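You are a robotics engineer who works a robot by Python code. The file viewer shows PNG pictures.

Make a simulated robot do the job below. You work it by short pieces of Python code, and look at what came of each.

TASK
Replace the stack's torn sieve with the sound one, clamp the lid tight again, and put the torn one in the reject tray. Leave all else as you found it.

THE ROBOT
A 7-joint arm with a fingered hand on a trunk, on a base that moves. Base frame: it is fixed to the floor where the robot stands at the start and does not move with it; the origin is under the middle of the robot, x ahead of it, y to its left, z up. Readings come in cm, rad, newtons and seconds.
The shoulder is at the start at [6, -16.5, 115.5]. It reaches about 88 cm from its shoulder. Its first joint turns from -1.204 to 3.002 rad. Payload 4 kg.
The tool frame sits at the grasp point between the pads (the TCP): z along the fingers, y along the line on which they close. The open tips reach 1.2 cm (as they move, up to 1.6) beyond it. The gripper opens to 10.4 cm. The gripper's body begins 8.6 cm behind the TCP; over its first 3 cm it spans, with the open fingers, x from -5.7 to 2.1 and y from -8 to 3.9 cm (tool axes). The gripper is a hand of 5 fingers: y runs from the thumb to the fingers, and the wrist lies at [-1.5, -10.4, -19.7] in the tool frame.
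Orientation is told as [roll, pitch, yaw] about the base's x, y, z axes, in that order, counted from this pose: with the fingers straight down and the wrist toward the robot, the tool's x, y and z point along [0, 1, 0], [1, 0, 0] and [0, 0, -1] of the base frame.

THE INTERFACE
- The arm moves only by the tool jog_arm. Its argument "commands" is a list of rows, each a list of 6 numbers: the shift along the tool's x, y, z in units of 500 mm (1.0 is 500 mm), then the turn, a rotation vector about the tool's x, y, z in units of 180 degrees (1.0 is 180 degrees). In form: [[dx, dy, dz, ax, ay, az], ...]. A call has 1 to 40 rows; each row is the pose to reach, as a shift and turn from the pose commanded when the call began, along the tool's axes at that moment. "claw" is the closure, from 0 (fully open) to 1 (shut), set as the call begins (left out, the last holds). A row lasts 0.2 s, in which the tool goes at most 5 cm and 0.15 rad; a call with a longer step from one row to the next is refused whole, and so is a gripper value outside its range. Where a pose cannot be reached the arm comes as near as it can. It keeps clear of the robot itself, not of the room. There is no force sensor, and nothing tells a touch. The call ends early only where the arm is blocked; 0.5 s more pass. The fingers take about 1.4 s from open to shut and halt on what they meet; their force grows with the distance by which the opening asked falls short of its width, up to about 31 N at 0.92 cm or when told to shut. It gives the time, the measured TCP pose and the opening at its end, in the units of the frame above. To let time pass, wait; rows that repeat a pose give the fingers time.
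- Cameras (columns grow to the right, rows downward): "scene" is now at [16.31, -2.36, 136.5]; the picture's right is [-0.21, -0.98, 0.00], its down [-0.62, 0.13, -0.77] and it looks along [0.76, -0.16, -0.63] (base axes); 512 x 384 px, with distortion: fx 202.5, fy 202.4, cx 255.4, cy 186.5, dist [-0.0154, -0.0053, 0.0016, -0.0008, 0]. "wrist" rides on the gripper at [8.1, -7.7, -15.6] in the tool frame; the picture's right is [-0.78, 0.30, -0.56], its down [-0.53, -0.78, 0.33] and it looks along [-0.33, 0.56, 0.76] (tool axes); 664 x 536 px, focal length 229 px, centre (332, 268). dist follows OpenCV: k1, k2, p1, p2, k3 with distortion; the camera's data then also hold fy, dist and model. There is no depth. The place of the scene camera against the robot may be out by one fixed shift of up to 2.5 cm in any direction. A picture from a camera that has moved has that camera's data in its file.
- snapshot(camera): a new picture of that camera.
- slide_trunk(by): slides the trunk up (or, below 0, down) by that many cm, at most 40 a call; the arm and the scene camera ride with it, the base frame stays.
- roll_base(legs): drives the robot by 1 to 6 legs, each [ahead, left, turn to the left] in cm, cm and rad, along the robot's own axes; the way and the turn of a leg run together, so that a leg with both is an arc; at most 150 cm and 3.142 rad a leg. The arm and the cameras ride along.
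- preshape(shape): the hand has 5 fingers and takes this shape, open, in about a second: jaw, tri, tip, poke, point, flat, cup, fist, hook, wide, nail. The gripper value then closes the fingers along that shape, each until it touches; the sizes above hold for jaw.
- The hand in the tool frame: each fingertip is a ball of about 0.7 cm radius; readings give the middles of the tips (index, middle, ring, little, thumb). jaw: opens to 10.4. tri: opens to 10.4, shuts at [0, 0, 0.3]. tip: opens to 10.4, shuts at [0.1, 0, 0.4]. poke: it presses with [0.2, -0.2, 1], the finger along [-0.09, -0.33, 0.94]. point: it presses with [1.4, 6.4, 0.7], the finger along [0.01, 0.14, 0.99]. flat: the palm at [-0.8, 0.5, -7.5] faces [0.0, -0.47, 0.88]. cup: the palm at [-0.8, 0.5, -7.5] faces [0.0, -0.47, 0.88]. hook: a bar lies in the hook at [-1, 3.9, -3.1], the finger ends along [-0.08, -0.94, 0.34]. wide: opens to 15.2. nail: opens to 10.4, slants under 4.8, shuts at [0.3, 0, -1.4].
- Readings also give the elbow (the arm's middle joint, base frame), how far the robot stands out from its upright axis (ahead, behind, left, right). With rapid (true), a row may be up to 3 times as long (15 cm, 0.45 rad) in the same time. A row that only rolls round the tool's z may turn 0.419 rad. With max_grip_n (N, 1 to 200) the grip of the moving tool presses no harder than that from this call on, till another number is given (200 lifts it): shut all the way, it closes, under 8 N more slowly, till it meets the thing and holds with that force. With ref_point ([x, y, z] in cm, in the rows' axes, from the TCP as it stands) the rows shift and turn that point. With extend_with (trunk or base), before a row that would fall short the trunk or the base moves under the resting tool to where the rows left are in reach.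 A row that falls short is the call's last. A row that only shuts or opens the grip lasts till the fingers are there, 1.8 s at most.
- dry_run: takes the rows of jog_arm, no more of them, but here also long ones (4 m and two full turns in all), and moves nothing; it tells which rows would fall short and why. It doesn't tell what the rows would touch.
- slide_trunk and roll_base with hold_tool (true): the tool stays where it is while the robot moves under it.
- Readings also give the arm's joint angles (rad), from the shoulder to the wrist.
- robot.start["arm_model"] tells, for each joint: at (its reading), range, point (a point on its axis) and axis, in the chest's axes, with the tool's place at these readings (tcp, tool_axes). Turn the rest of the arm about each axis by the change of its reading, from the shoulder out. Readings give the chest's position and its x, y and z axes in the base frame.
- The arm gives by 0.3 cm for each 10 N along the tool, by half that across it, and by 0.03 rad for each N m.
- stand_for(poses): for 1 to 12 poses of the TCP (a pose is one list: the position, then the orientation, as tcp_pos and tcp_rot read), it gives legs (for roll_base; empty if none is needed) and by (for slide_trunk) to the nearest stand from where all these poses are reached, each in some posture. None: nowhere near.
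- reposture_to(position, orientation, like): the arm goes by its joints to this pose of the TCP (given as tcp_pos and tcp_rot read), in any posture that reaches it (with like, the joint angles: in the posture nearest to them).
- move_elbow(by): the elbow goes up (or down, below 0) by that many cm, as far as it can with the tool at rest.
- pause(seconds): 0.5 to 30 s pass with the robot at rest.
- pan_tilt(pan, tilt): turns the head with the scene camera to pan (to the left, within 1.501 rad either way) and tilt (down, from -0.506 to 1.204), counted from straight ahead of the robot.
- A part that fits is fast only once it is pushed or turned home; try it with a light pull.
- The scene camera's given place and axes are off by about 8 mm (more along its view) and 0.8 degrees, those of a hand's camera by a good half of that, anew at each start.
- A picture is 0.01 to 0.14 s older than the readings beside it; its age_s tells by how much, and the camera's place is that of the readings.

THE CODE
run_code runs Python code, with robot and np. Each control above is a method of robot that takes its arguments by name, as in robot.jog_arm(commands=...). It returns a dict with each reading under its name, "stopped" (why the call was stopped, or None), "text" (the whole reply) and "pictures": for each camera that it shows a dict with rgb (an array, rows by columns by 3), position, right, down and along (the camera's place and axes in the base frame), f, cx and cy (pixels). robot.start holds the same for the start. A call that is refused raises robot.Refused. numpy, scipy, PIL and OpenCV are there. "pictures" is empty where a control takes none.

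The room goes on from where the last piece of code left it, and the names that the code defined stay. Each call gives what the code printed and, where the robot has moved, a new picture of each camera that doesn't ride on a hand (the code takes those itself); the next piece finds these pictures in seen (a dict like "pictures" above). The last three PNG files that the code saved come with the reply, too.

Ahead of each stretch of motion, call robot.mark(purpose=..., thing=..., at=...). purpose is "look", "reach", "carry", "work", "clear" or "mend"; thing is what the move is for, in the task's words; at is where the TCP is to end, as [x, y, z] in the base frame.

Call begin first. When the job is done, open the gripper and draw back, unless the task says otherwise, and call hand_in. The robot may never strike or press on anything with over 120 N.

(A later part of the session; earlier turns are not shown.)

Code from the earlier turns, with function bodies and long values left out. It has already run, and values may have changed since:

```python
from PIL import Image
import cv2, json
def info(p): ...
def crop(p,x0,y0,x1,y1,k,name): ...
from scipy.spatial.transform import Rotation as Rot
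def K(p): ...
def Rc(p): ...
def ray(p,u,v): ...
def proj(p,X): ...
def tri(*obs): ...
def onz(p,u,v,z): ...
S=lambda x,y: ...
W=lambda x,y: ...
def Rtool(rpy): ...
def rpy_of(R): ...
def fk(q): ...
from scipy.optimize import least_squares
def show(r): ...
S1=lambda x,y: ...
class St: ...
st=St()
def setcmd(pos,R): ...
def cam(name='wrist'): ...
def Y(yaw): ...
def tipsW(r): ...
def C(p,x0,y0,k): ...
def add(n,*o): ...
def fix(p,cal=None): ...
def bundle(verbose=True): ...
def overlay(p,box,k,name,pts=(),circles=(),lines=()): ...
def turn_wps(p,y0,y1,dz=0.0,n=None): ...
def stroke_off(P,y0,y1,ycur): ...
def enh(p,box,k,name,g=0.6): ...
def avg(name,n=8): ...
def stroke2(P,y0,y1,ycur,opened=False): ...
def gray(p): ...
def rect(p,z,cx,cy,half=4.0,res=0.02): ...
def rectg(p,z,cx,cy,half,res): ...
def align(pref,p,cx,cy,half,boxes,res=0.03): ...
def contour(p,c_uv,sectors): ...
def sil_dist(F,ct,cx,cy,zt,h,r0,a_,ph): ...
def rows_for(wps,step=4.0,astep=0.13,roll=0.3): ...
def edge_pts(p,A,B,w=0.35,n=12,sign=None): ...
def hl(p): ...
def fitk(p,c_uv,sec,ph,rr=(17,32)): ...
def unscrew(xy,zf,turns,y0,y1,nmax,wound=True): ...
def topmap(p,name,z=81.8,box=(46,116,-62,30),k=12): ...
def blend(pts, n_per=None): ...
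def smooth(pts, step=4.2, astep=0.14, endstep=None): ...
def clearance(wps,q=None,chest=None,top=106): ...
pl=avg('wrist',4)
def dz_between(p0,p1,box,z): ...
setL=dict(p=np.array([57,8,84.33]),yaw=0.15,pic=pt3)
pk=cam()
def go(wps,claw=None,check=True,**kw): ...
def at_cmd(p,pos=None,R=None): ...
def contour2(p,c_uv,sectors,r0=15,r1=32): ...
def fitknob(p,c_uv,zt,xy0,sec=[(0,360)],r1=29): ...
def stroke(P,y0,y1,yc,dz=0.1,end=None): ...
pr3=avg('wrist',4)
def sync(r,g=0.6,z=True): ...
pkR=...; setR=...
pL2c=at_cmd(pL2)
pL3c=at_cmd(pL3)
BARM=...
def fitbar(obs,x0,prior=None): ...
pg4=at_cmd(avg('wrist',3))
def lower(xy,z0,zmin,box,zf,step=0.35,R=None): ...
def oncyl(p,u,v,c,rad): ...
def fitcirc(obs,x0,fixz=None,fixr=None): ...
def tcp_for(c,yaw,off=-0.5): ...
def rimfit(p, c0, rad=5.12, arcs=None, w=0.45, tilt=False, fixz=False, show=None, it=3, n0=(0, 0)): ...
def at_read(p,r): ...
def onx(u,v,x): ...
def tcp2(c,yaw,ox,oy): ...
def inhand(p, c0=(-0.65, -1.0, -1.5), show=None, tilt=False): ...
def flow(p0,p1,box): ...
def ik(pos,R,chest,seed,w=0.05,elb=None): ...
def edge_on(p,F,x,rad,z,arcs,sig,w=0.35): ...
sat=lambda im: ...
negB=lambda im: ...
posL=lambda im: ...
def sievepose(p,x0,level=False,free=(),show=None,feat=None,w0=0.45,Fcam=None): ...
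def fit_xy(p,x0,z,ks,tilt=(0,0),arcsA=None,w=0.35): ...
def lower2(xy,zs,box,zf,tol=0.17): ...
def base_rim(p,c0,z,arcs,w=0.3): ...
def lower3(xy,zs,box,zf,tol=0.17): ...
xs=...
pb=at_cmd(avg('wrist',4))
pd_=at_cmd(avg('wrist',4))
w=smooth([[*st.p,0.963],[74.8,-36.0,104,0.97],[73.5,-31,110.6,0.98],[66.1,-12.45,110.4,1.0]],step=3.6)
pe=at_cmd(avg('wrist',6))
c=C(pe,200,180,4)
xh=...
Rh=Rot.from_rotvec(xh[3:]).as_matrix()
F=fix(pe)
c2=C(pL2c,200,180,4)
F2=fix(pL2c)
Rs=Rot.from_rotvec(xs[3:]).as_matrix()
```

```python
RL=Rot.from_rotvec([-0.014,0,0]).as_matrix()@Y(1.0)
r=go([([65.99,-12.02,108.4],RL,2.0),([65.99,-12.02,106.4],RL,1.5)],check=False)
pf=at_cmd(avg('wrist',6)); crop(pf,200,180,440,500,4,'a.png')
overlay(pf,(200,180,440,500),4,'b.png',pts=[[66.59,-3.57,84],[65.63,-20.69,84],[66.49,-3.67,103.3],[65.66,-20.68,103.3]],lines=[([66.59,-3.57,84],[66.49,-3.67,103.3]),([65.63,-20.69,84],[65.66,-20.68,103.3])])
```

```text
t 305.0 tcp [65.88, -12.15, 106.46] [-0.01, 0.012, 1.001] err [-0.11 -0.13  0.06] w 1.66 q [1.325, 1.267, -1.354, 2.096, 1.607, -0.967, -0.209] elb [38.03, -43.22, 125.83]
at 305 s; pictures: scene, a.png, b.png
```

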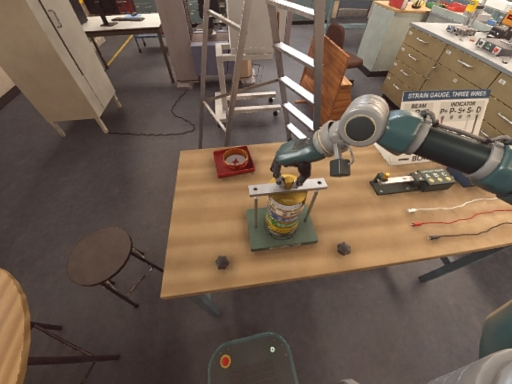

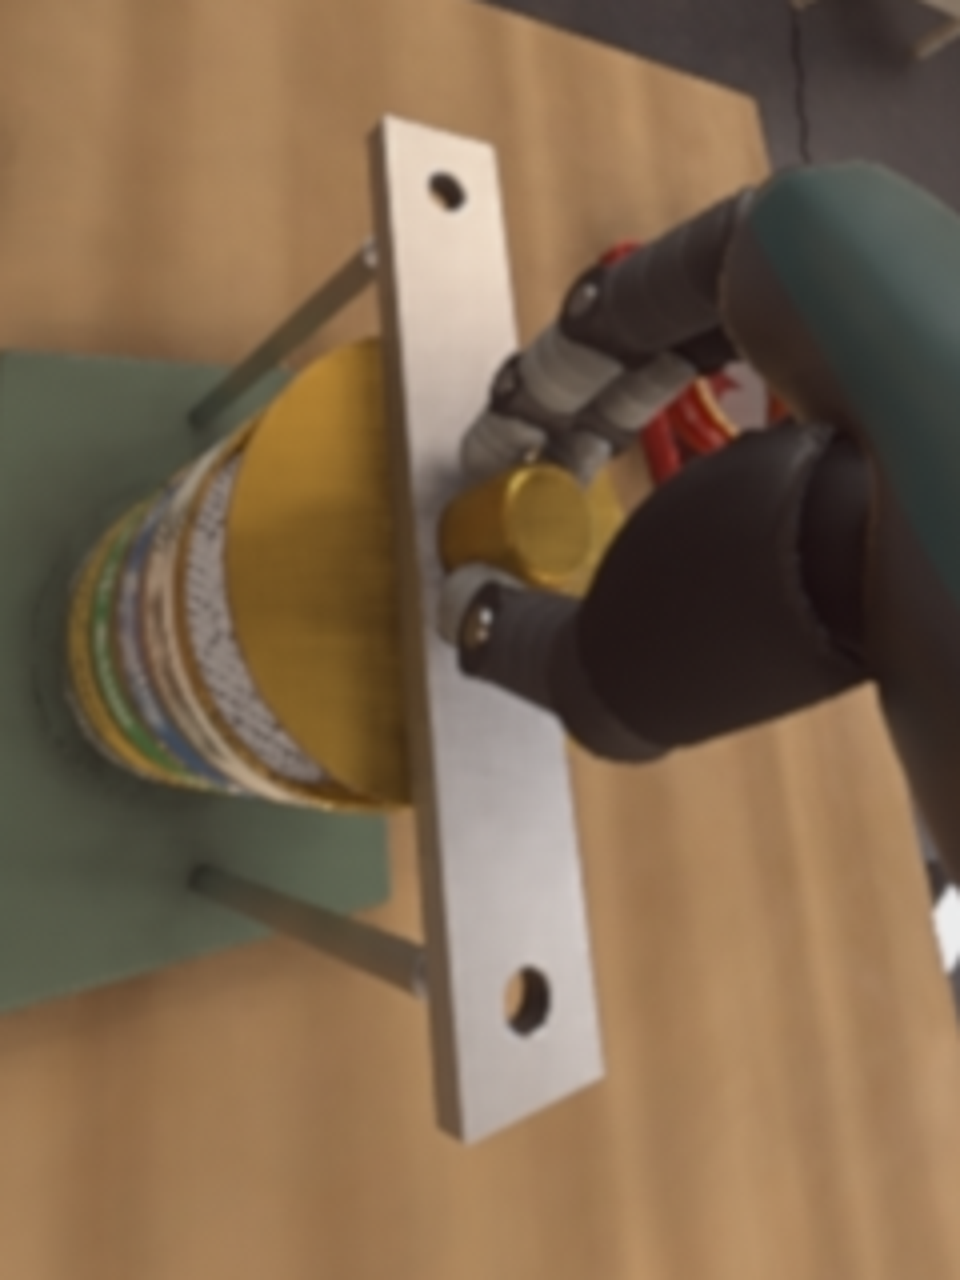

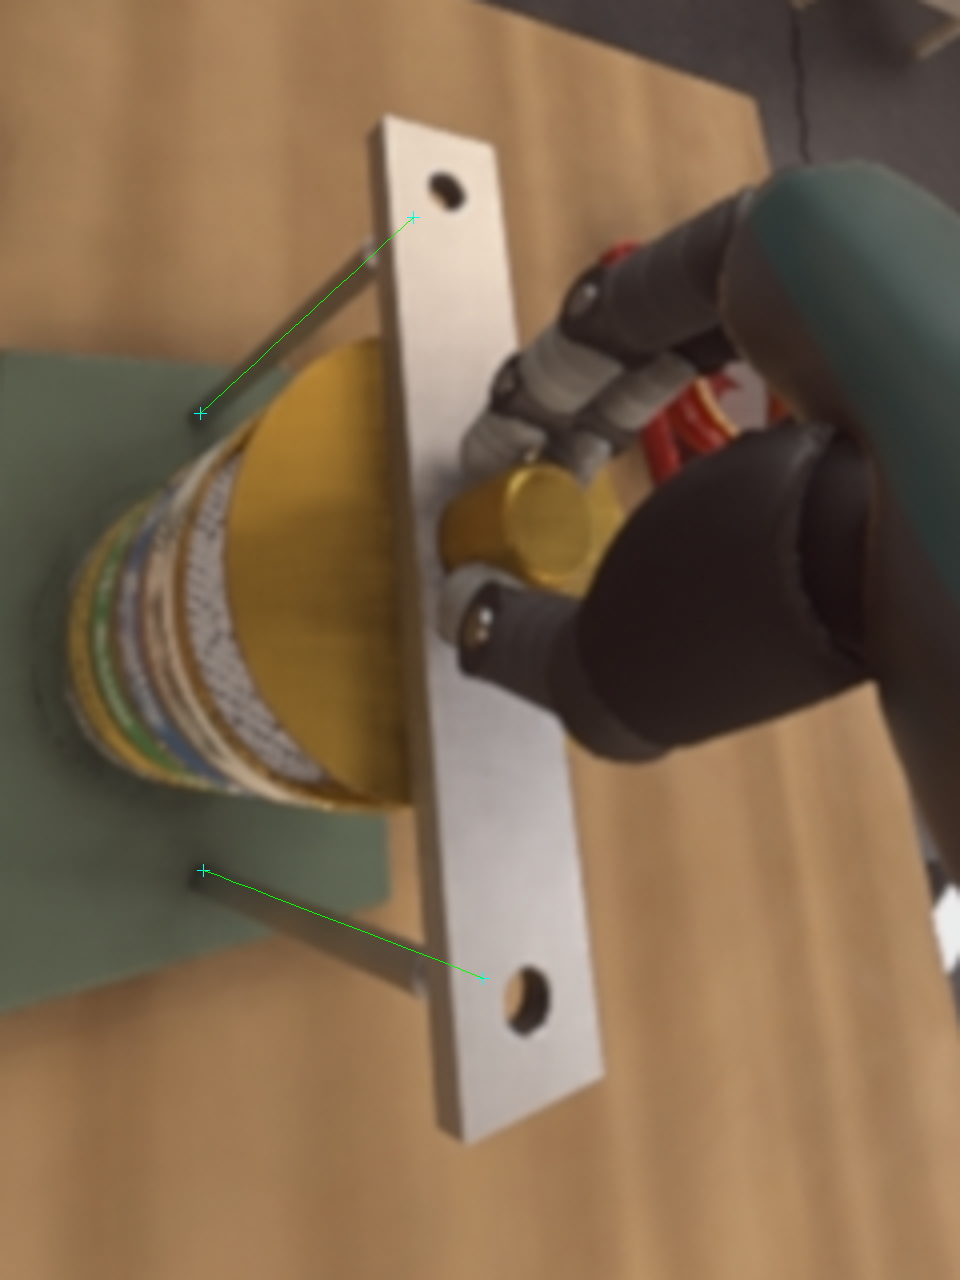

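```python
def warp_to(pref,pnew,z):
    Fr,Fn=fix(pref),fix(pnew); H,W=pnew['rgb'].shape[:2]
    uv=np.array([[100,100],[560,100],[560,450],[100,450]],float)*0+np.array([[200,220],[330,220],[330,450],[200,450]],float)
    X=np.array([onz(Fn,u,v,z) for u,v in uv]); Hm=cv2.getPerspectiveTransform(uv.astype('f4'),proj(Fr,X).astype('f4'))
    return cv2.warpPerspective(pref['rgb'],Hm,(W,H),flags=cv2.INTER_CUBIC|cv2.WARP_INVERSE_MAP),Hm
def matchpts(pref,pnew,items,h=7,s=6):
    out=[]; gn=pnew['rgb'].astype('f4'); Fr=fix(pref)
    for (u,v,z) in items:
        wimg,Hm=warp_to(pref,pnew,z); u,v=int(round(u)),int(round(v))
        T=wimg[v-h:v+h+1,u-h:u+h+1].astype('f4'); S=gn[v-h-s:v+h+s+1,u-h-s:u+h+s+1]
        k=5; T2=cv2.resize(T,None,fx=k,fy=k,interpolation=cv2.INTER_CUBIC); S2=cv2.resize(S,None,fx=k,fy=k,interpolation=cv2.INTER_CUBIC)
        m=cv2.matchTemplate(S2,T2,cv2.TM_CCOEFF_NORMED); _,mx,_,loc=cv2.minMaxLoc(m); d=np.array(loc)/k-s
        X=onz(fix(pnew),u,v,z); out.append((X,np.array([u,v])+d,mx,d))
    return out
crop(pf,130,130,530,536,3,'a.png'); crop(pe,130,130,530,536,3,'b.png')
```

```text
at 305 s; pictures: a.png, b.png
```

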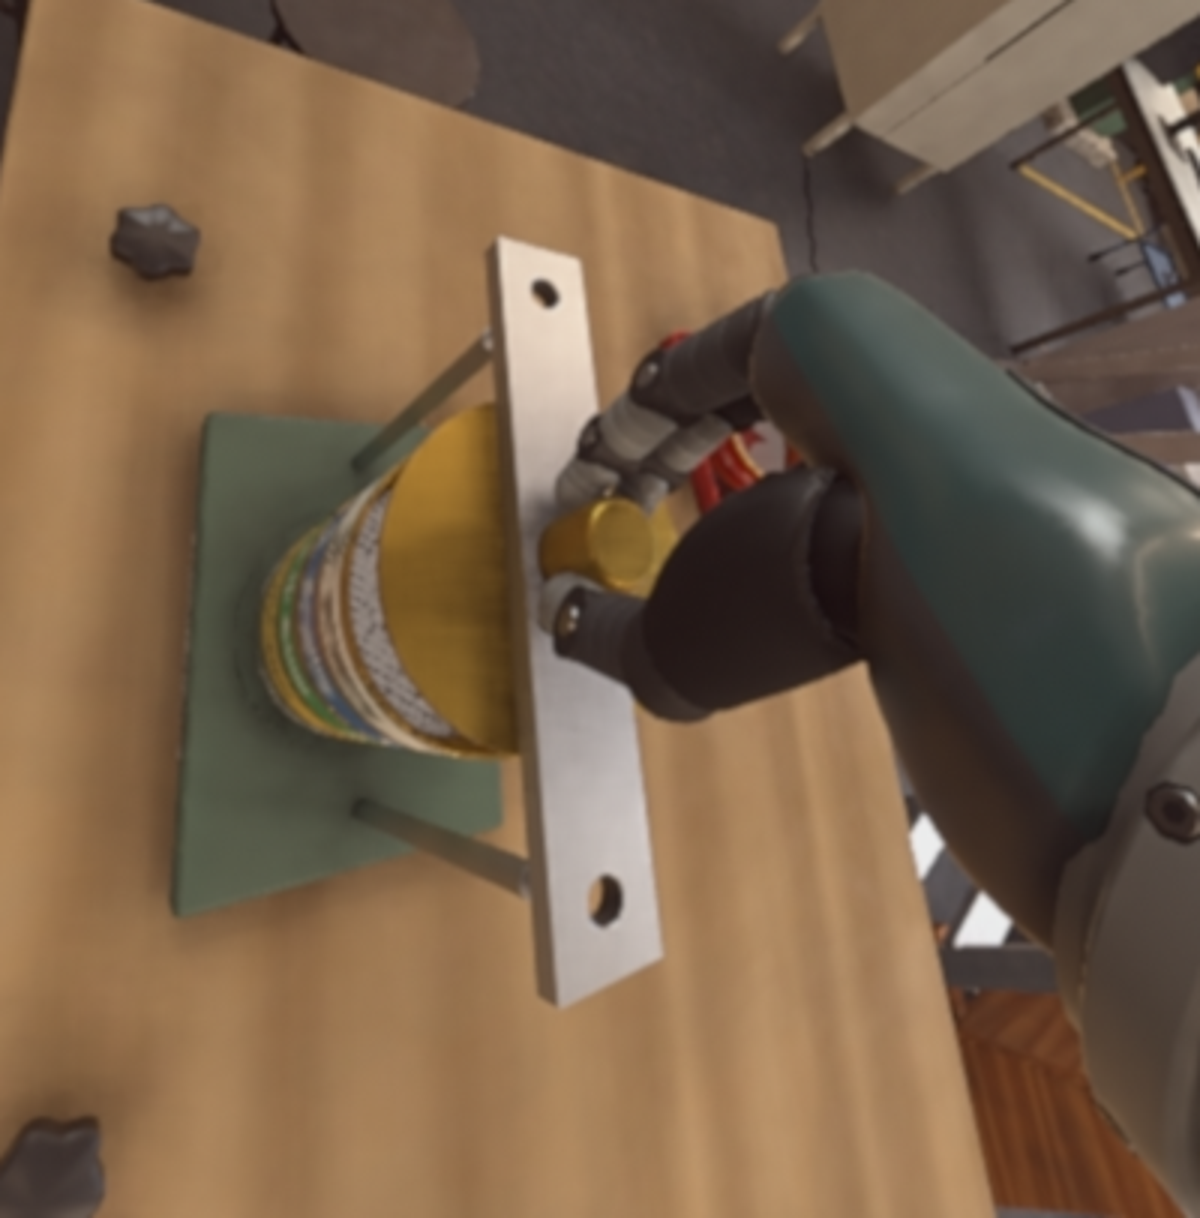

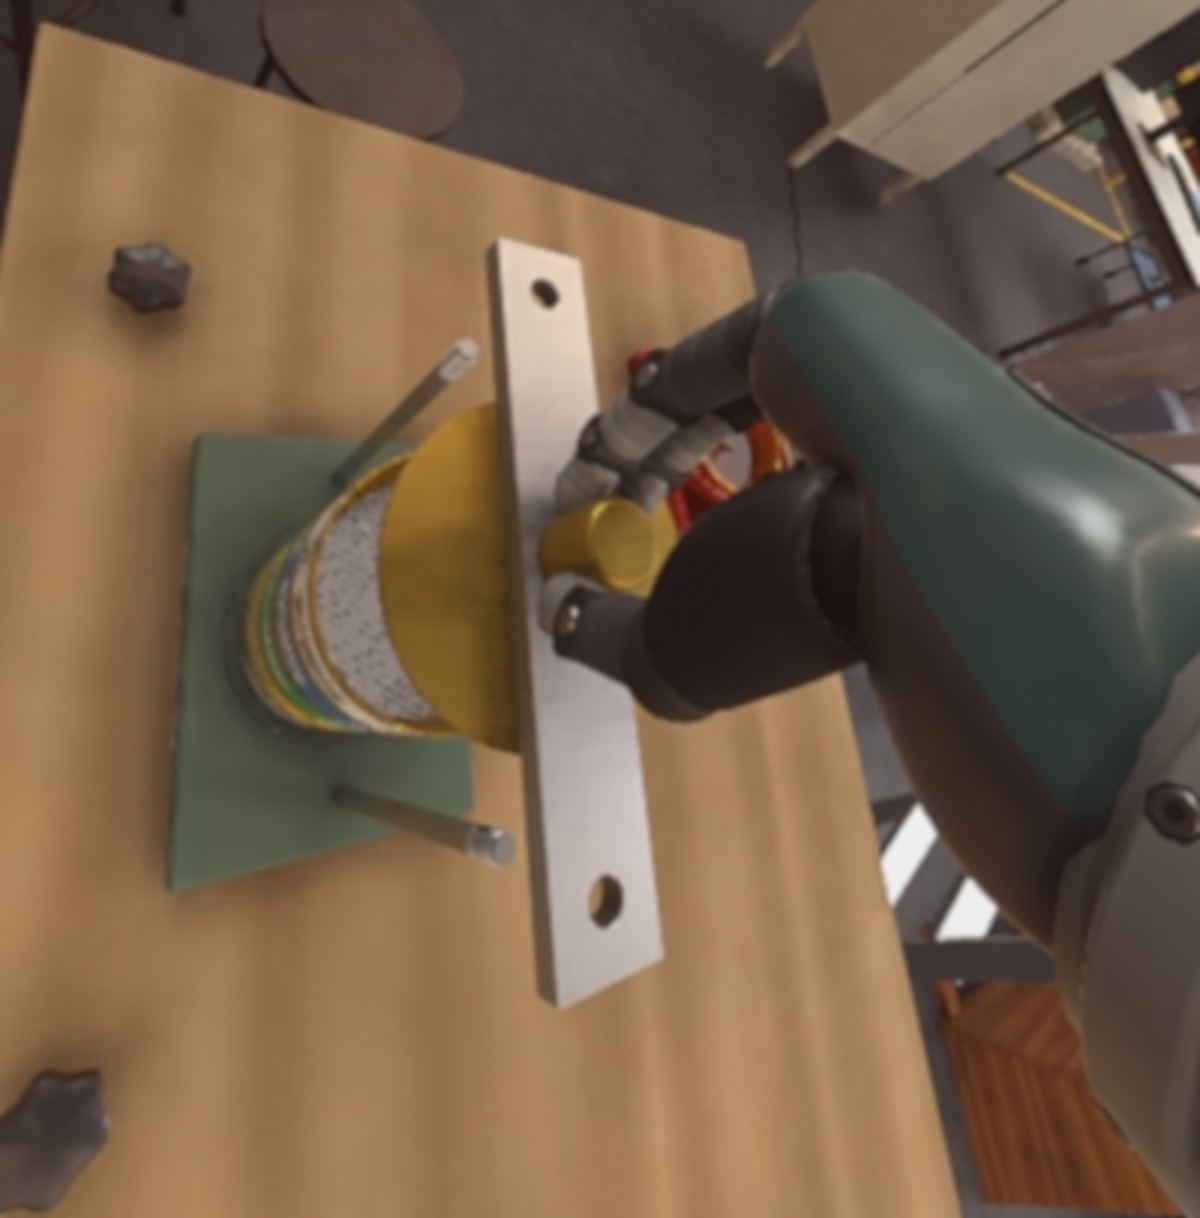

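```python
def relpose(pref,pnew,items,h=7,s=8,show=True):
    # items: pixel in pnew (approx), height.  returns correction (dp,drot) that takes pnew's frame into pref's frame
    M=matchpts(pref,pnew,items,h,s); M=[m for m in M if m[2]>0.8]
    F=fix(pnew); X=np.array([m[0] for m in M]); U=np.array([m[1] for m in M]); c0=st.p.copy()
    def f(x):
        Xn=(X-c0-x[:3])@Rot.from_rotvec(x[3:]).as_matrix()+c0
        return np.r_[((proj(F,Xn)-U)/0.3).ravel(),x[:3]/0.5,x[3:]/0.01]
    s_=least_squares(f,np.zeros(6),loss='soft_l1'); sd=np.sqrt(np.diag(np.linalg.inv(s_.jac.T@s_.jac)))
    if show: print('n',len(M),'dp',s_.x[:3],'drot deg',np.degrees(s_.x[3:]),'sd',sd[:3],'res px',(0.3*np.abs(s_.fun[:-6]).reshape(-1,2).max(1)).round(1))
    return s_.x
cc=lambda x,y,z:(130+x/3-.5,130+y/3-.5,z)
items=[cc(210,415,84),cc(178,913,84),cc(498,822,84),cc(360,465,84),cc(362,808,84),cc(775,224,82),cc(808,152,0),cc(785,47,0),cc(900,188,0),cc(1020,168,0),cc(1015,350,0),cc(155,240,84.3),cc(90,1125,84.5),cc(1137,238,0)]
x1=relpose(pe,pf,items); x2=relpose(pL2c,pf,items)
c=C(pf,200,180,4)
xh2=fitbar([('FL',c(387,115),1),('BL',c(494,144),1),('FR',c(467,1144),1),('BR',c(604,1074),1),('HL',c(448,191),1),('HR',c(527,1000),1),('TOP',c(548,523),1)],[66.1,-12.5,104.9,0,0,-0.05])
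def holes(xh,x=np.zeros(6),dz=0):
    R=Rot.from_rotvec(xh[3:]).as_matrix(); H=np.array([xh[:3]+R@(np.array(BARM[k])+[0,0,dz]) for k in('HL','HR')])
    return (H-st.p)@Rot.from_rotvec(x[3:]).as_matrix().T+st.p+x[:3]
print('in pe frame',holes(xh2,x1),'posts [66.49 -3.67] [65.66 -20.68] (+.07,-.03)')
print('in ref frame',holes(xh2,x2),'seat',holes(xs))
```

```text
n 13 dp [0.05 0.4  0.11] drot deg [-0.53 -0.14  0.31] sd [0.04 0.06 0.05] res px [0.4 0.3 3.5 0.4 0.3 0.6 0.1 0.7 0.2 3.2 0.3 0.1 0.3]
n 13 dp [ 0.15 -0.15  0.07] drot deg [-0.14 -0.12 -0.1 ] sd [0.04 0.08 0.05] res px [0.3 0.1 1.7 0.1 0.3 0.4 0.5 0.6 0.1 0.6 0.3 0.  0.4]
pos [ 66.13 -12.25 104.86] rot deg [ 0.4   0.76 -2.96] sd [0.05 0.05 0.07] [0.58 1.67 0.4 ] res 1.4
in pe frame [[ 66.58  -3.42 104.95]
 [ 65.8  -20.3  104.99]] posts [66.49 -3.67] [65.66 -20.68] (+.07,-.03)
in ref frame [[ 66.74  -3.97 104.97]
 [ 65.83 -20.84 104.9 ]] seat [[ 66.66  -4.21 102.56]
 [ 65.73 -21.08 102.46]]
at 305 s; pictures: none, as the robot has not moved
```

```python
r=go([([65.93,-12.29,106.0],RL,0.5)],check=False)
def auto_items(p,W): 
    F=fix(p); return [(*proj(F,X)[0],X[2]) for X in W]
WL=[onz(fix(pf),u,v,z) for u,v,z in items]
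def lidcheck():
    p=at_cmd(avg('wrist',4)); it=auto_items(p,WL); it=[i for i in it if 16<i[0]<648 and 16<i[1]<520]
    x2=relpose(pL2c,p,it)
    # bar in hand: track against pf
    R=st.R@RL.T; xh=np.r_[st.p+R@(xh2[:3]-[65.99,-12.02,106.4]),Rot.from_matrix(R@Rot.from_rotvec(xh2[3:]).as_matrix()).as_rotvec()]
    print('holes-seat',(holes(xh,x2)-holes(xs)).round(2).tolist(),'in-hand flow L,R',flow(pf,p,(292,203,328,236)),flow(pf,p,(312,418,356,470)))
    crop(p,200,180,440,500,4,'a.png'); return p
pg_=lidcheck()
```

```text
t 305.6 tcp [65.94, -12.39, 106.19] [-0.01, 0.012, 1.001] err [ 0.01 -0.1   0.19] w 1.66 q [1.316, 1.274, -1.356, 2.096, 1.607, -0.96, -0.218] elb [38.39, -43.15, 125.83]
n 13 dp [ 0.11 -0.14  0.13] drot deg [-0.08 -0.09 -0.12] sd [0.03 0.07 0.05] res px [0.1 0.1 1.4 0.1 0.2 0.5 0.8 0.4 0.1 0.4 0.2 0.1 0.3]
holes-seat [[-0.02, -0.01, 2.08], [-0.01, -0.01, 2.09]] in-hand flow L,R [ 0.04 -0.12] [-0.13 -0.08]
at 306 s; pictures: scene, a.png
```

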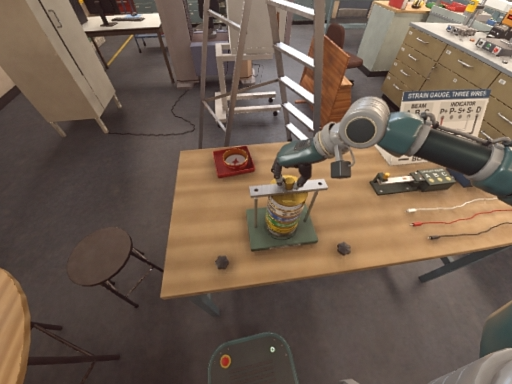

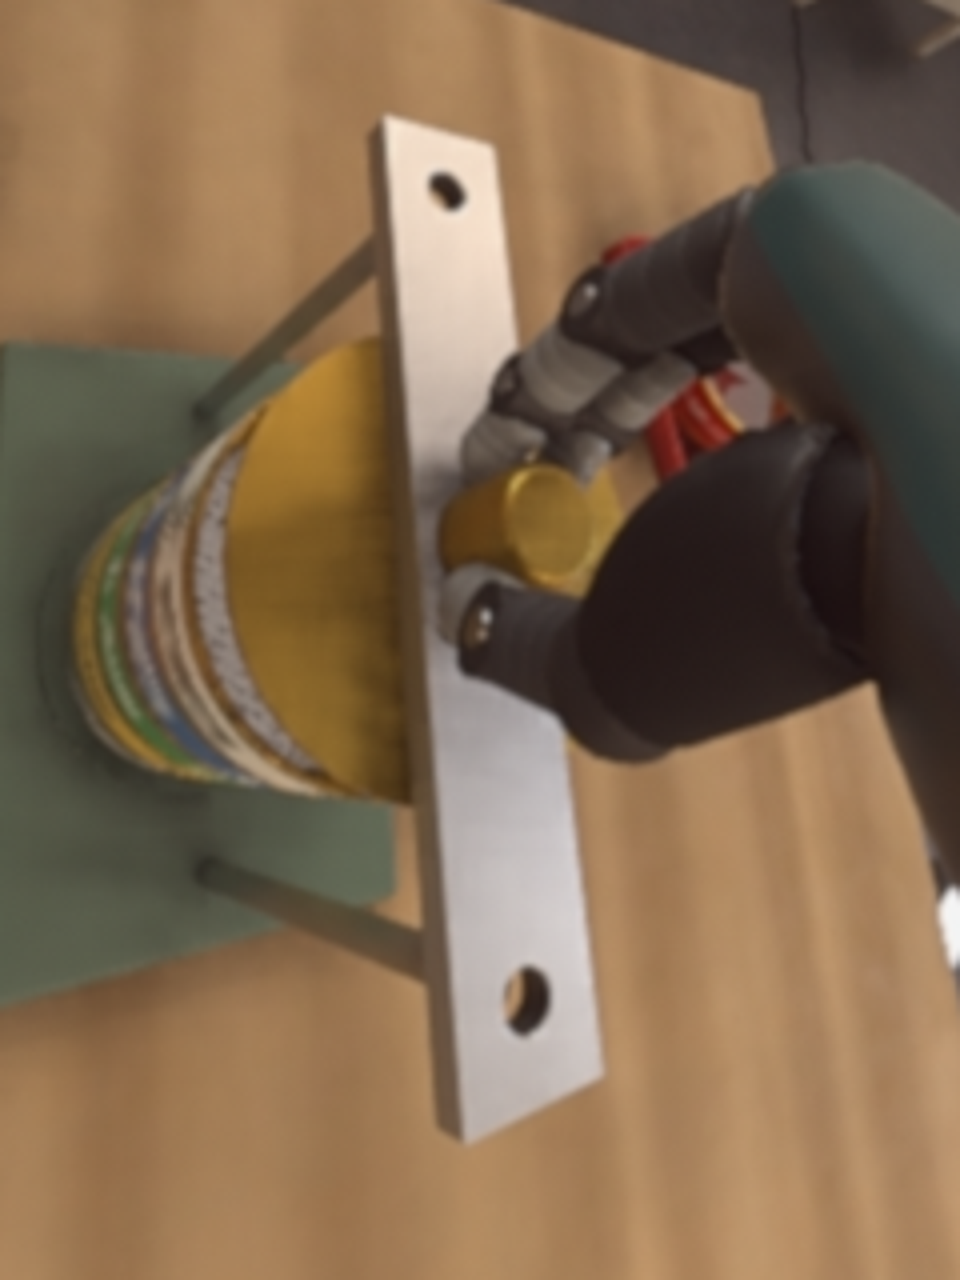

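```python
r=go([([65.94,-12.29,105.2],RL,0.3)],check=False)
ph=lidcheck()
```

```text
t 306.8 tcp [65.73, -12.51, 105.22] [-0.009, 0.011, 0.999] err [-0.21 -0.22  0.02] w 1.66 q [1.299, 1.272, -1.363, 2.093, 1.597, -0.942, -0.225] elb [38.24, -43.22, 125.86]
n 13 dp [ 0.07 -0.14  0.12] drot deg [-0.04  0.01 -0.06] sd [0.03 0.07 0.05] res px [0.1 0.1 1.4 0.4 0.1 0.6 0.6 0.2 0.1 0.  0.2 0.  0.1]
holes-seat [[-0.06, -0.02, 1.27], [-0.02, -0.02, 1.27]] in-hand flow L,R [0.49 0.01] [-0.11  0.11]
at 307 s; pictures: scene, a.png
```

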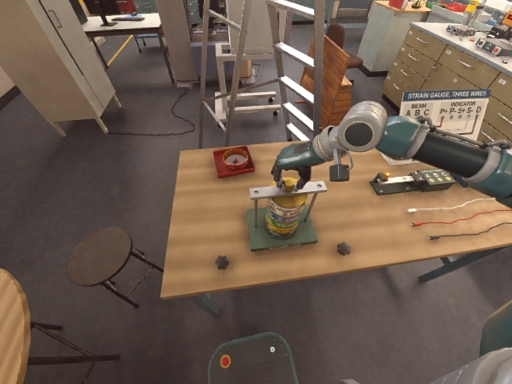

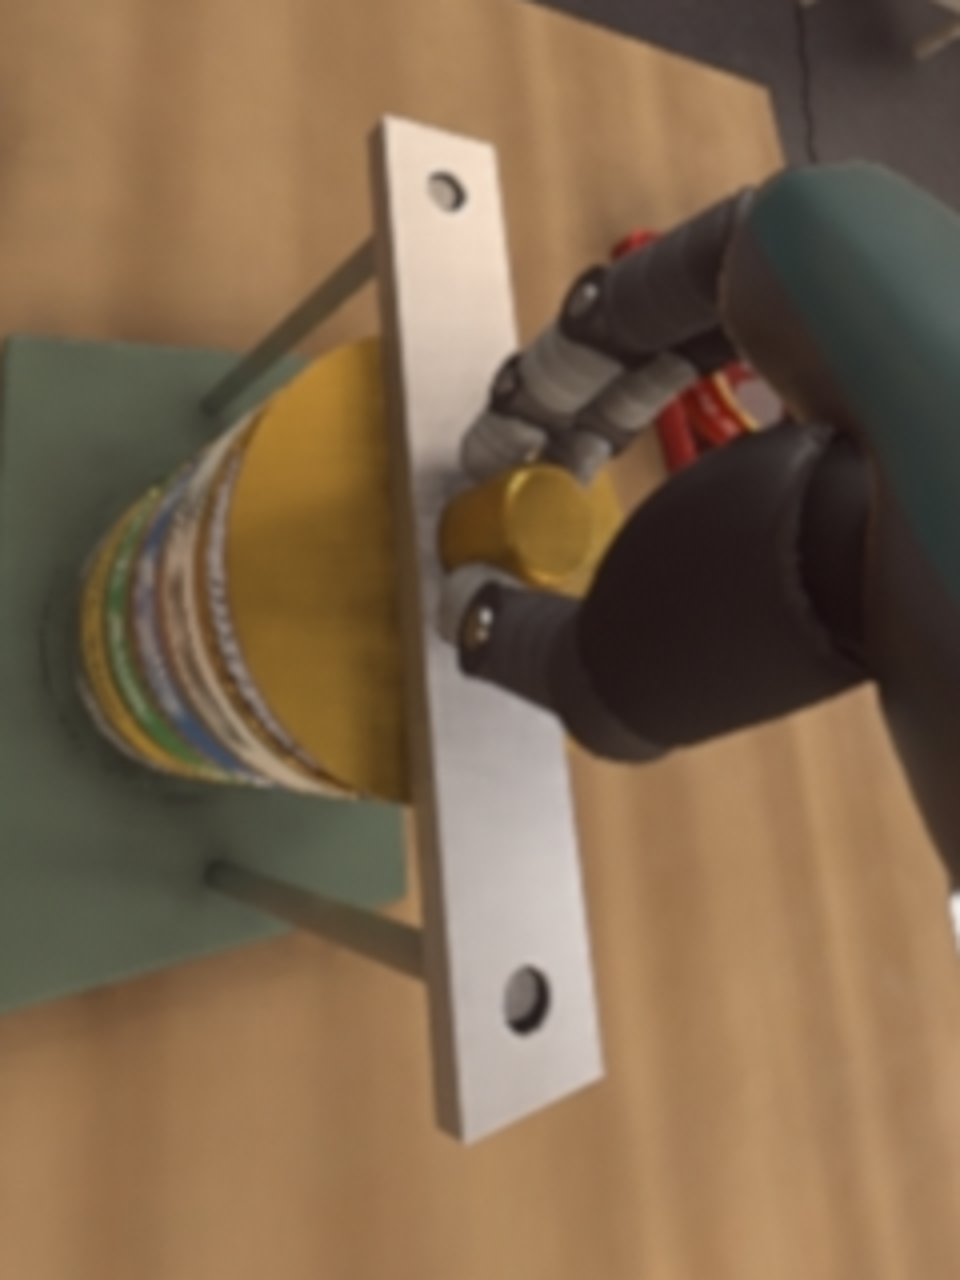

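```python
r=go([([65.97,-12.28,103.72],RL,0.4)],check=False)
pi_=lidcheck(); crop(pL2c,200,180,440,500,4,'b.png')
```

```text
t 307.7 tcp [65.95, -12.4, 103.96] [-0.01, 0.009, 0.999] err [-0.02 -0.12  0.24] w 1.69 q [1.271, 1.269, -1.374, 2.086, 1.573, -0.913, -0.23] elb [38.26, -43.23, 125.63]
n 14 dp [ 0.05 -0.1   0.29] drot deg [ 0.   -0.07 -0.08] sd [0.03 0.06 0.05] res px [0.2 0.1 1.1 1.1 0.3 0.2 0.1 0.5 0.1 0.1 0.1 0.2 0.2 0. ]
holes-seat [[-0.04, 0.04, -0.03], [-0.02, 0.04, -0.05]] in-hand flow L,R [0.28 0.67] [-1.26  0.06]
at 308 s; pictures: scene, a.png, b.png
```

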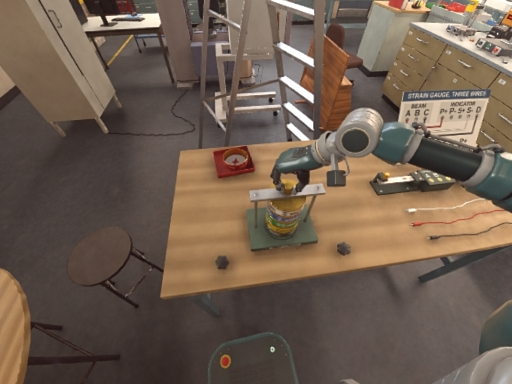

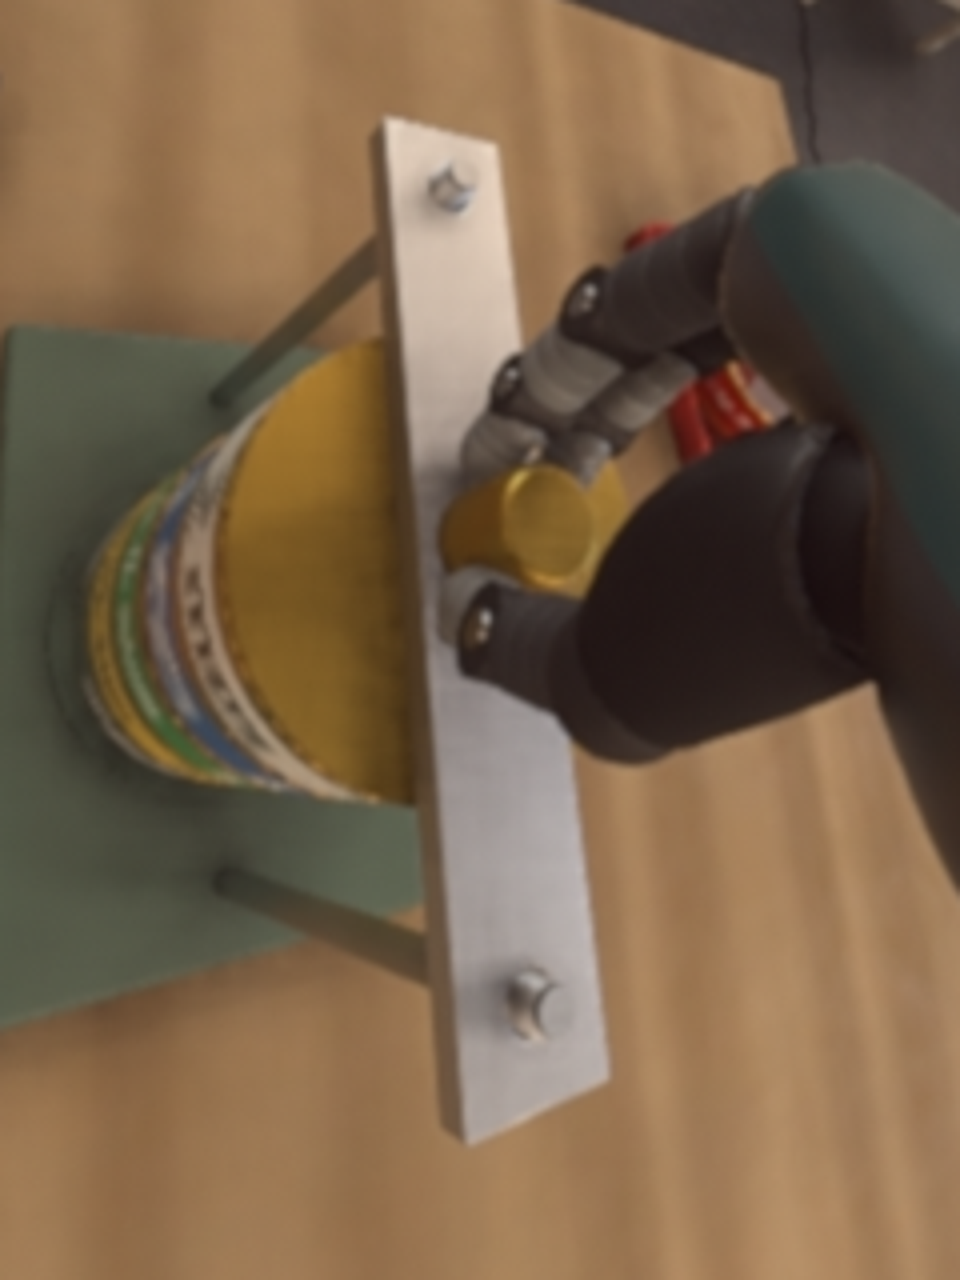

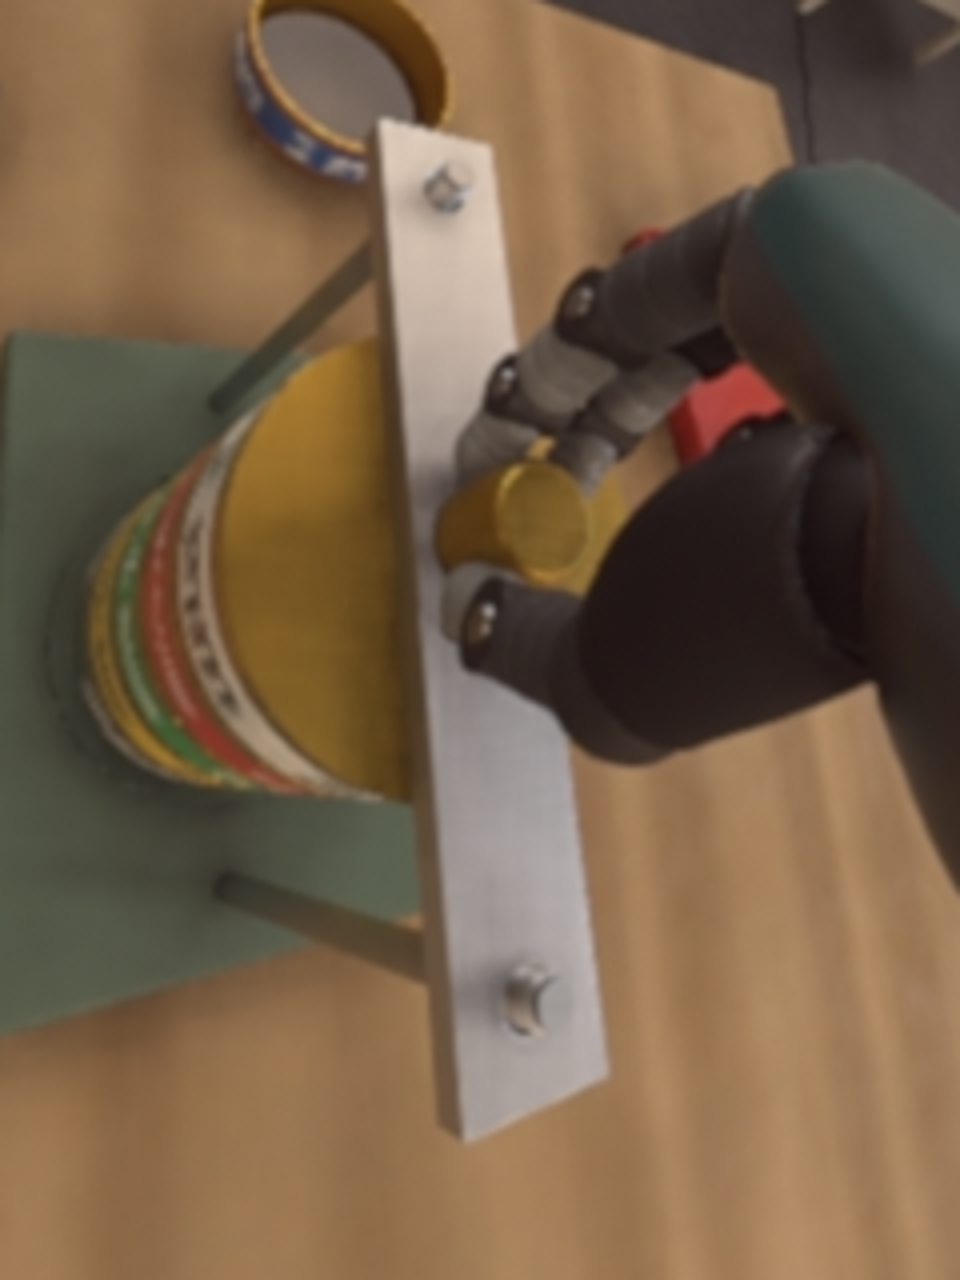

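```python
def side(ps_,box,k,name,g=None):
    ims=[]
    for p in ps_:
        im=p['rgb'][box[1]:box[3],box[0]:box[2]]
        if g: im=(255*((im/255)/np.percentile(im/255,99.5)).clip(0,1)**g).astype('uint8')
        ims.append(cv2.resize(im,None,fx=k,fy=k,interpolation=cv2.INTER_CUBIC))
    Image.fromarray(np.hstack(ims)).save(name)
side([pi_,pL2c],(215,255,310,390),7,'a.png')
side([pk,pkR],(270,240,400,390),5,'b.png',0.6)
side([pl,pr3],(260,230,400,400),5,'c.png',0.6)
print(setL,setR)
```

```text
{'p': array([57.  ,  8.  , 84.33]), 'yaw': 0.15, 'pic': {'position': array([48.21, 14.99, 99.9 ]), 'right': array([ 0.41, -0.73,  0.55]), 'down': array([-0.69, -0.64, -0.33]), 'along': array([ 0.6 , -0.24, -0.76]), 'f': 229.4, 'cx': 332.0, 'cy': 268.0, 'age_s': 0.031, 'rgb': array([[[ 84,  69,  61],
        [ 82,  66,  58],
        [ 83,  68,  60],
        ...,
        [192, 175, 159],
        [192, 174, 159],
        [188, 170, 155]],

       [[ 82,  67,  59],
        [ 83,  68,  60],
        [ 83,  67,  59],
        ...,
        [190, 174, 160],
        [189, 173, 160],
        [185, 169, 157]],

       [[ 81,  66,  58],
        [ 83,  67,  59],
        [ 83,  67,  59],
        ...,
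        [194, 180, 169],
        [202, 191, 180],
        [204, 193, 184]],

       ...,

       [[ 51,  43,  40],
        [ 51,  44,  40],
        [ 51,  44,  39],
        ...,
        [ 90,  79,  70],
        [ 90,  79,  71],
        [ 91,  80,  71]],

       [[ 51,  43,  39],
        [ 50,  42,  38],
        [ 51,  43,  39],
        ...,
        [ 89,  77,  70],
        [ 90,  78,  71],
        [ 89,  79,  71]],

       [[ 53,  45,  41],
        [ 51,  43,  39],
        [ 50,  43,  38],
        ...,
        [ 90,  78,  71],
        [ 88,  77,  70],
        [ 88,  79,  70]]], shape=(536, 664, 3), dtype=uint8)}} {'p': array([ 53.9 , -30.  ,  84.43]), 'yaw': 0.46, 'pic': {'position': array([ 43.34, -25.98,  99.95]), 'right': array([ 0.61, -0.56,  0.56]), 'down': array([-0.46, -0.82, -0.33]), 'along': array([ 0.65, -0.05, -0.76]), 'f': 229.4, 'cx': 332.0, 'cy': 268.0, 'age_s': 0.041, 'rgb': array([[[ 69,  61,  56],
        [ 69,  60,  55],
        [ 71,  61,  57],
        ...,
        [ 93,  86,  79],
        [114, 106, 101],
        [132, 123, 116]],

       [[ 69,  60,  56],
        [ 70,  60,  56],
        [ 71,  60,  57],
        ...,
        [103,  94,  86],
        [125, 115, 108],
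        [160, 149, 141]],

       [[ 69,  59,  55],
        [ 70,  60,  56],
        [ 71,  61,  57],
        ...,
        [126, 114, 103],
        [145, 133, 124],
        [186, 172, 162]],

       ...,

       [[ 74,  66,  62],
        [ 74,  65,  62],
        [ 74,  65,  61],
        ...,
        [ 98,  90,  83],
        [ 98,  90,  83],
        [ 98,  90,  83]],

       [[ 74,  65,  61],
        [ 74,  66,  62],
        [ 74,  66,  61],
        ...,
        [ 98,  89,  83],
        [ 98,  89,  82],
        [ 98,  89,  82]],

       [[ 76,  67,  63],
        [ 75,  67,  63],
        [ 75,  67,  62],
        ...,
        [ 98,  88,  82],
        [ 98,  89,  82],
        [100,  91,  84]]], shape=(536, 664, 3), dtype=uint8)}}
at 308 s; pictures: a.png, b.png, c.png
```

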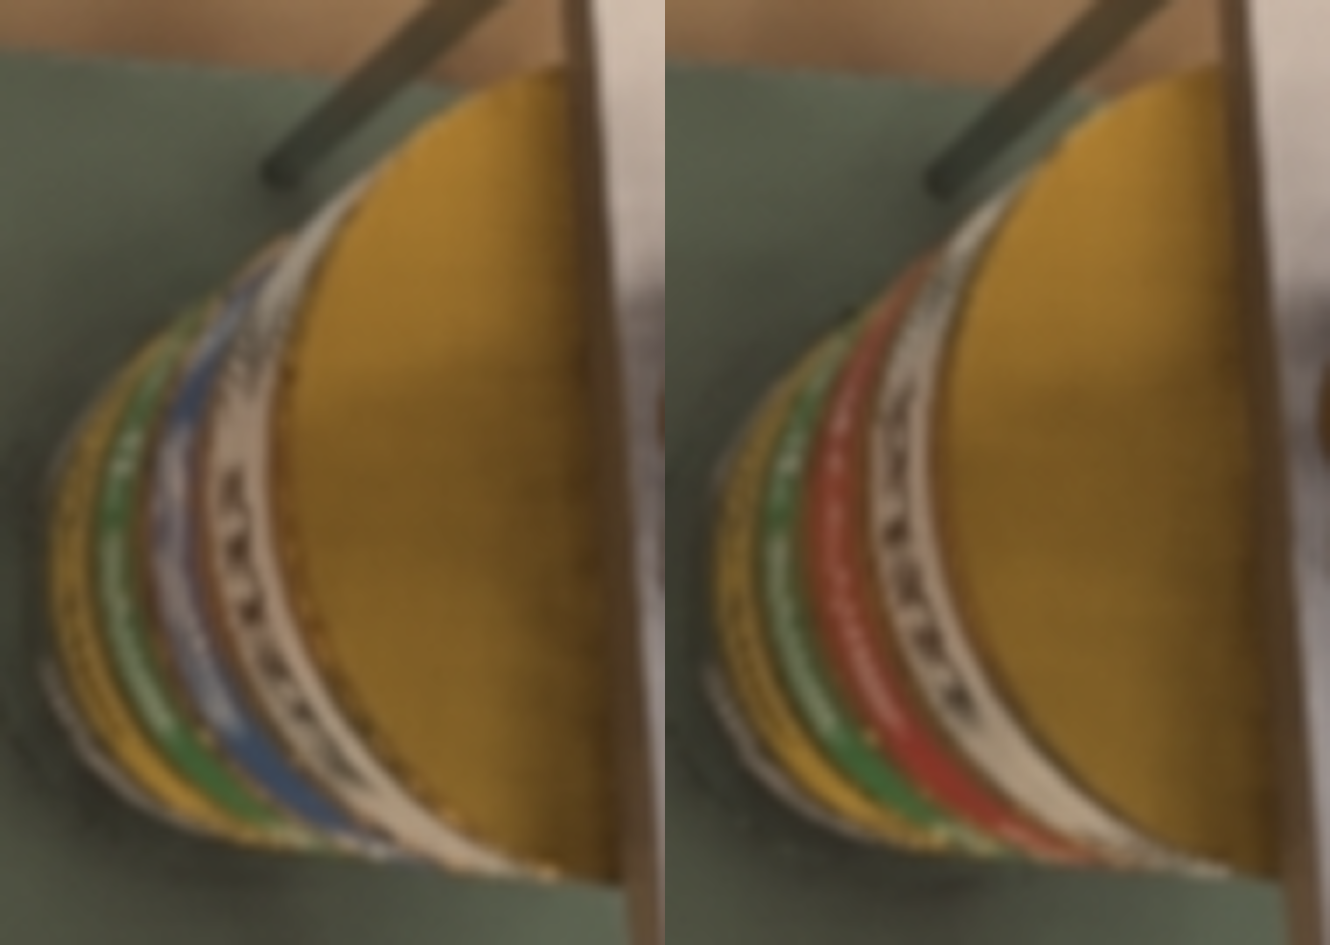

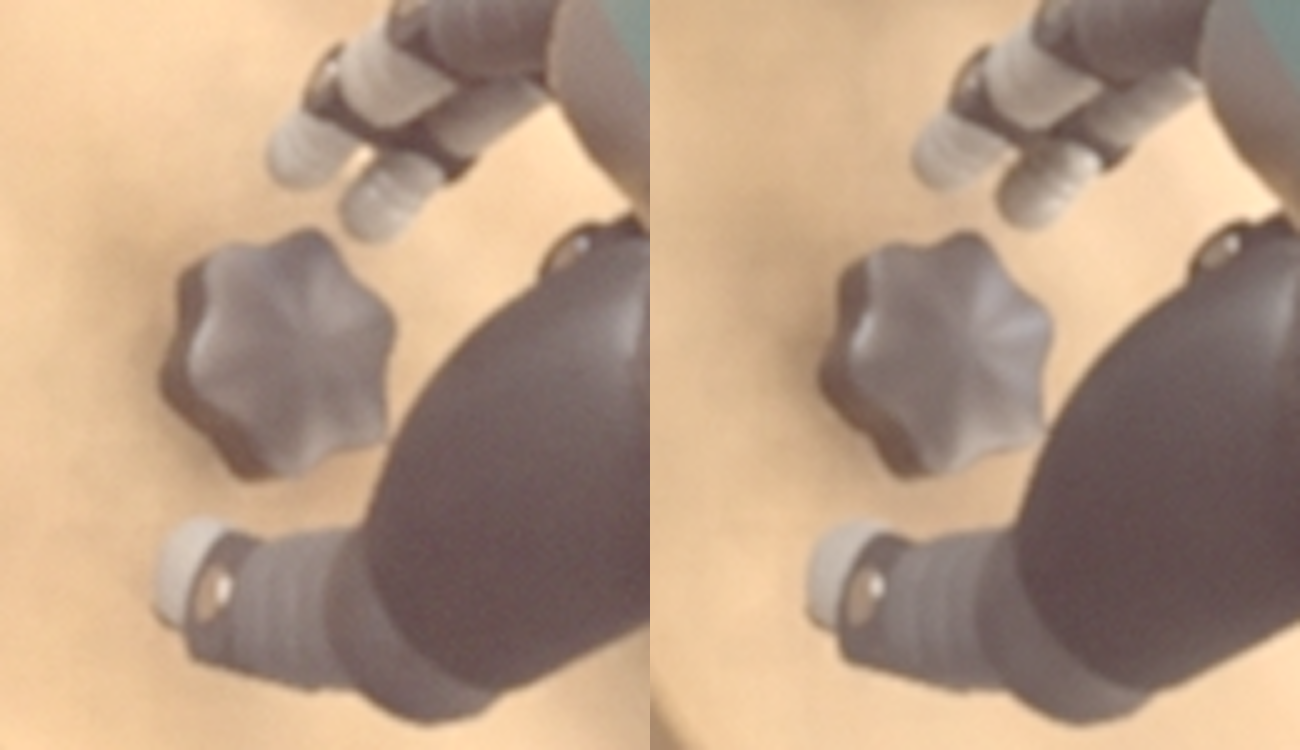

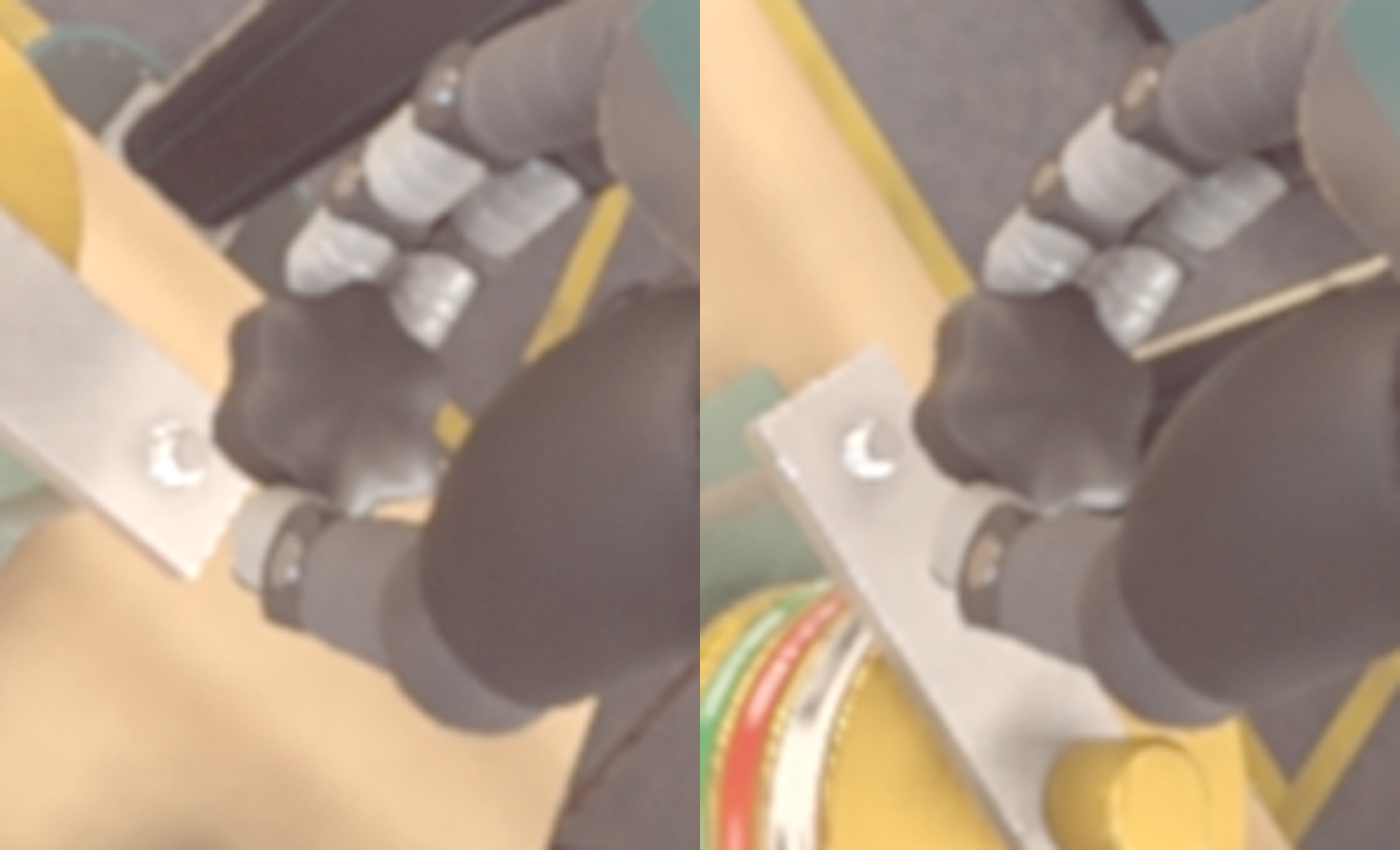

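```python
w=smooth([[65.97,-12.3,103.9,1.0],[65.97,-12.4,108.3,1.0],[63,-24,108,0.75],[55.5,-30,100,0.55],[53.9,-30,94,0.46],[53.9,-30,87.5,0.46]])
clearance(w,top=105.3)
print(robot.dry_run(commands=rows_for(w,4,0.15,0.3)[0])['text'])
robot.mark(purpose='clear',thing='lid',at=[65.97,-12.4,108])
r=go([([65.97,-12.3,103.9],RL)]*4,claw=0.42,check=False); print(r['fingertips'])
pj=at_cmd(cam()); crop(pj,200,180,440,500,4,'b.png')
```

```text
min axis distance 19.0 at 0 ik err 0.02 joint margin 0.32 end q [ 1.14  1.7  -1.94  2.06  1.04 -0.21  0.17] elbow [ 23.75 -45.83 128.91]
every row is in reach
fingertips at the last pose, as now bent (base frame): [[54.5, -28.7, 87.1], [55.6, -30.1, 87.1], [54.5, -32.5, 94.1], [55.1, -33.6, 94.6], [52.2, -30.9, 87.2]]
t 309.0 tcp [65.85, -12.43, 104.03] [-0.01, 0.011, 0.999] err [-0.12 -0.13  0.13] w 5.59 q [1.271, 1.269, -1.375, 2.087, 1.573, -0.913, -0.229] elb [38.26, -43.23, 125.63]
[[0.97, 3.57, 0.38], [-0.88, 3.61, 0.45], [-2.5, -0.62, -5.87], [-3.75, -0.67, -6.43], [0.05, -3.82, 0.33]]
at 309 s; pictures: scene, b.png
```

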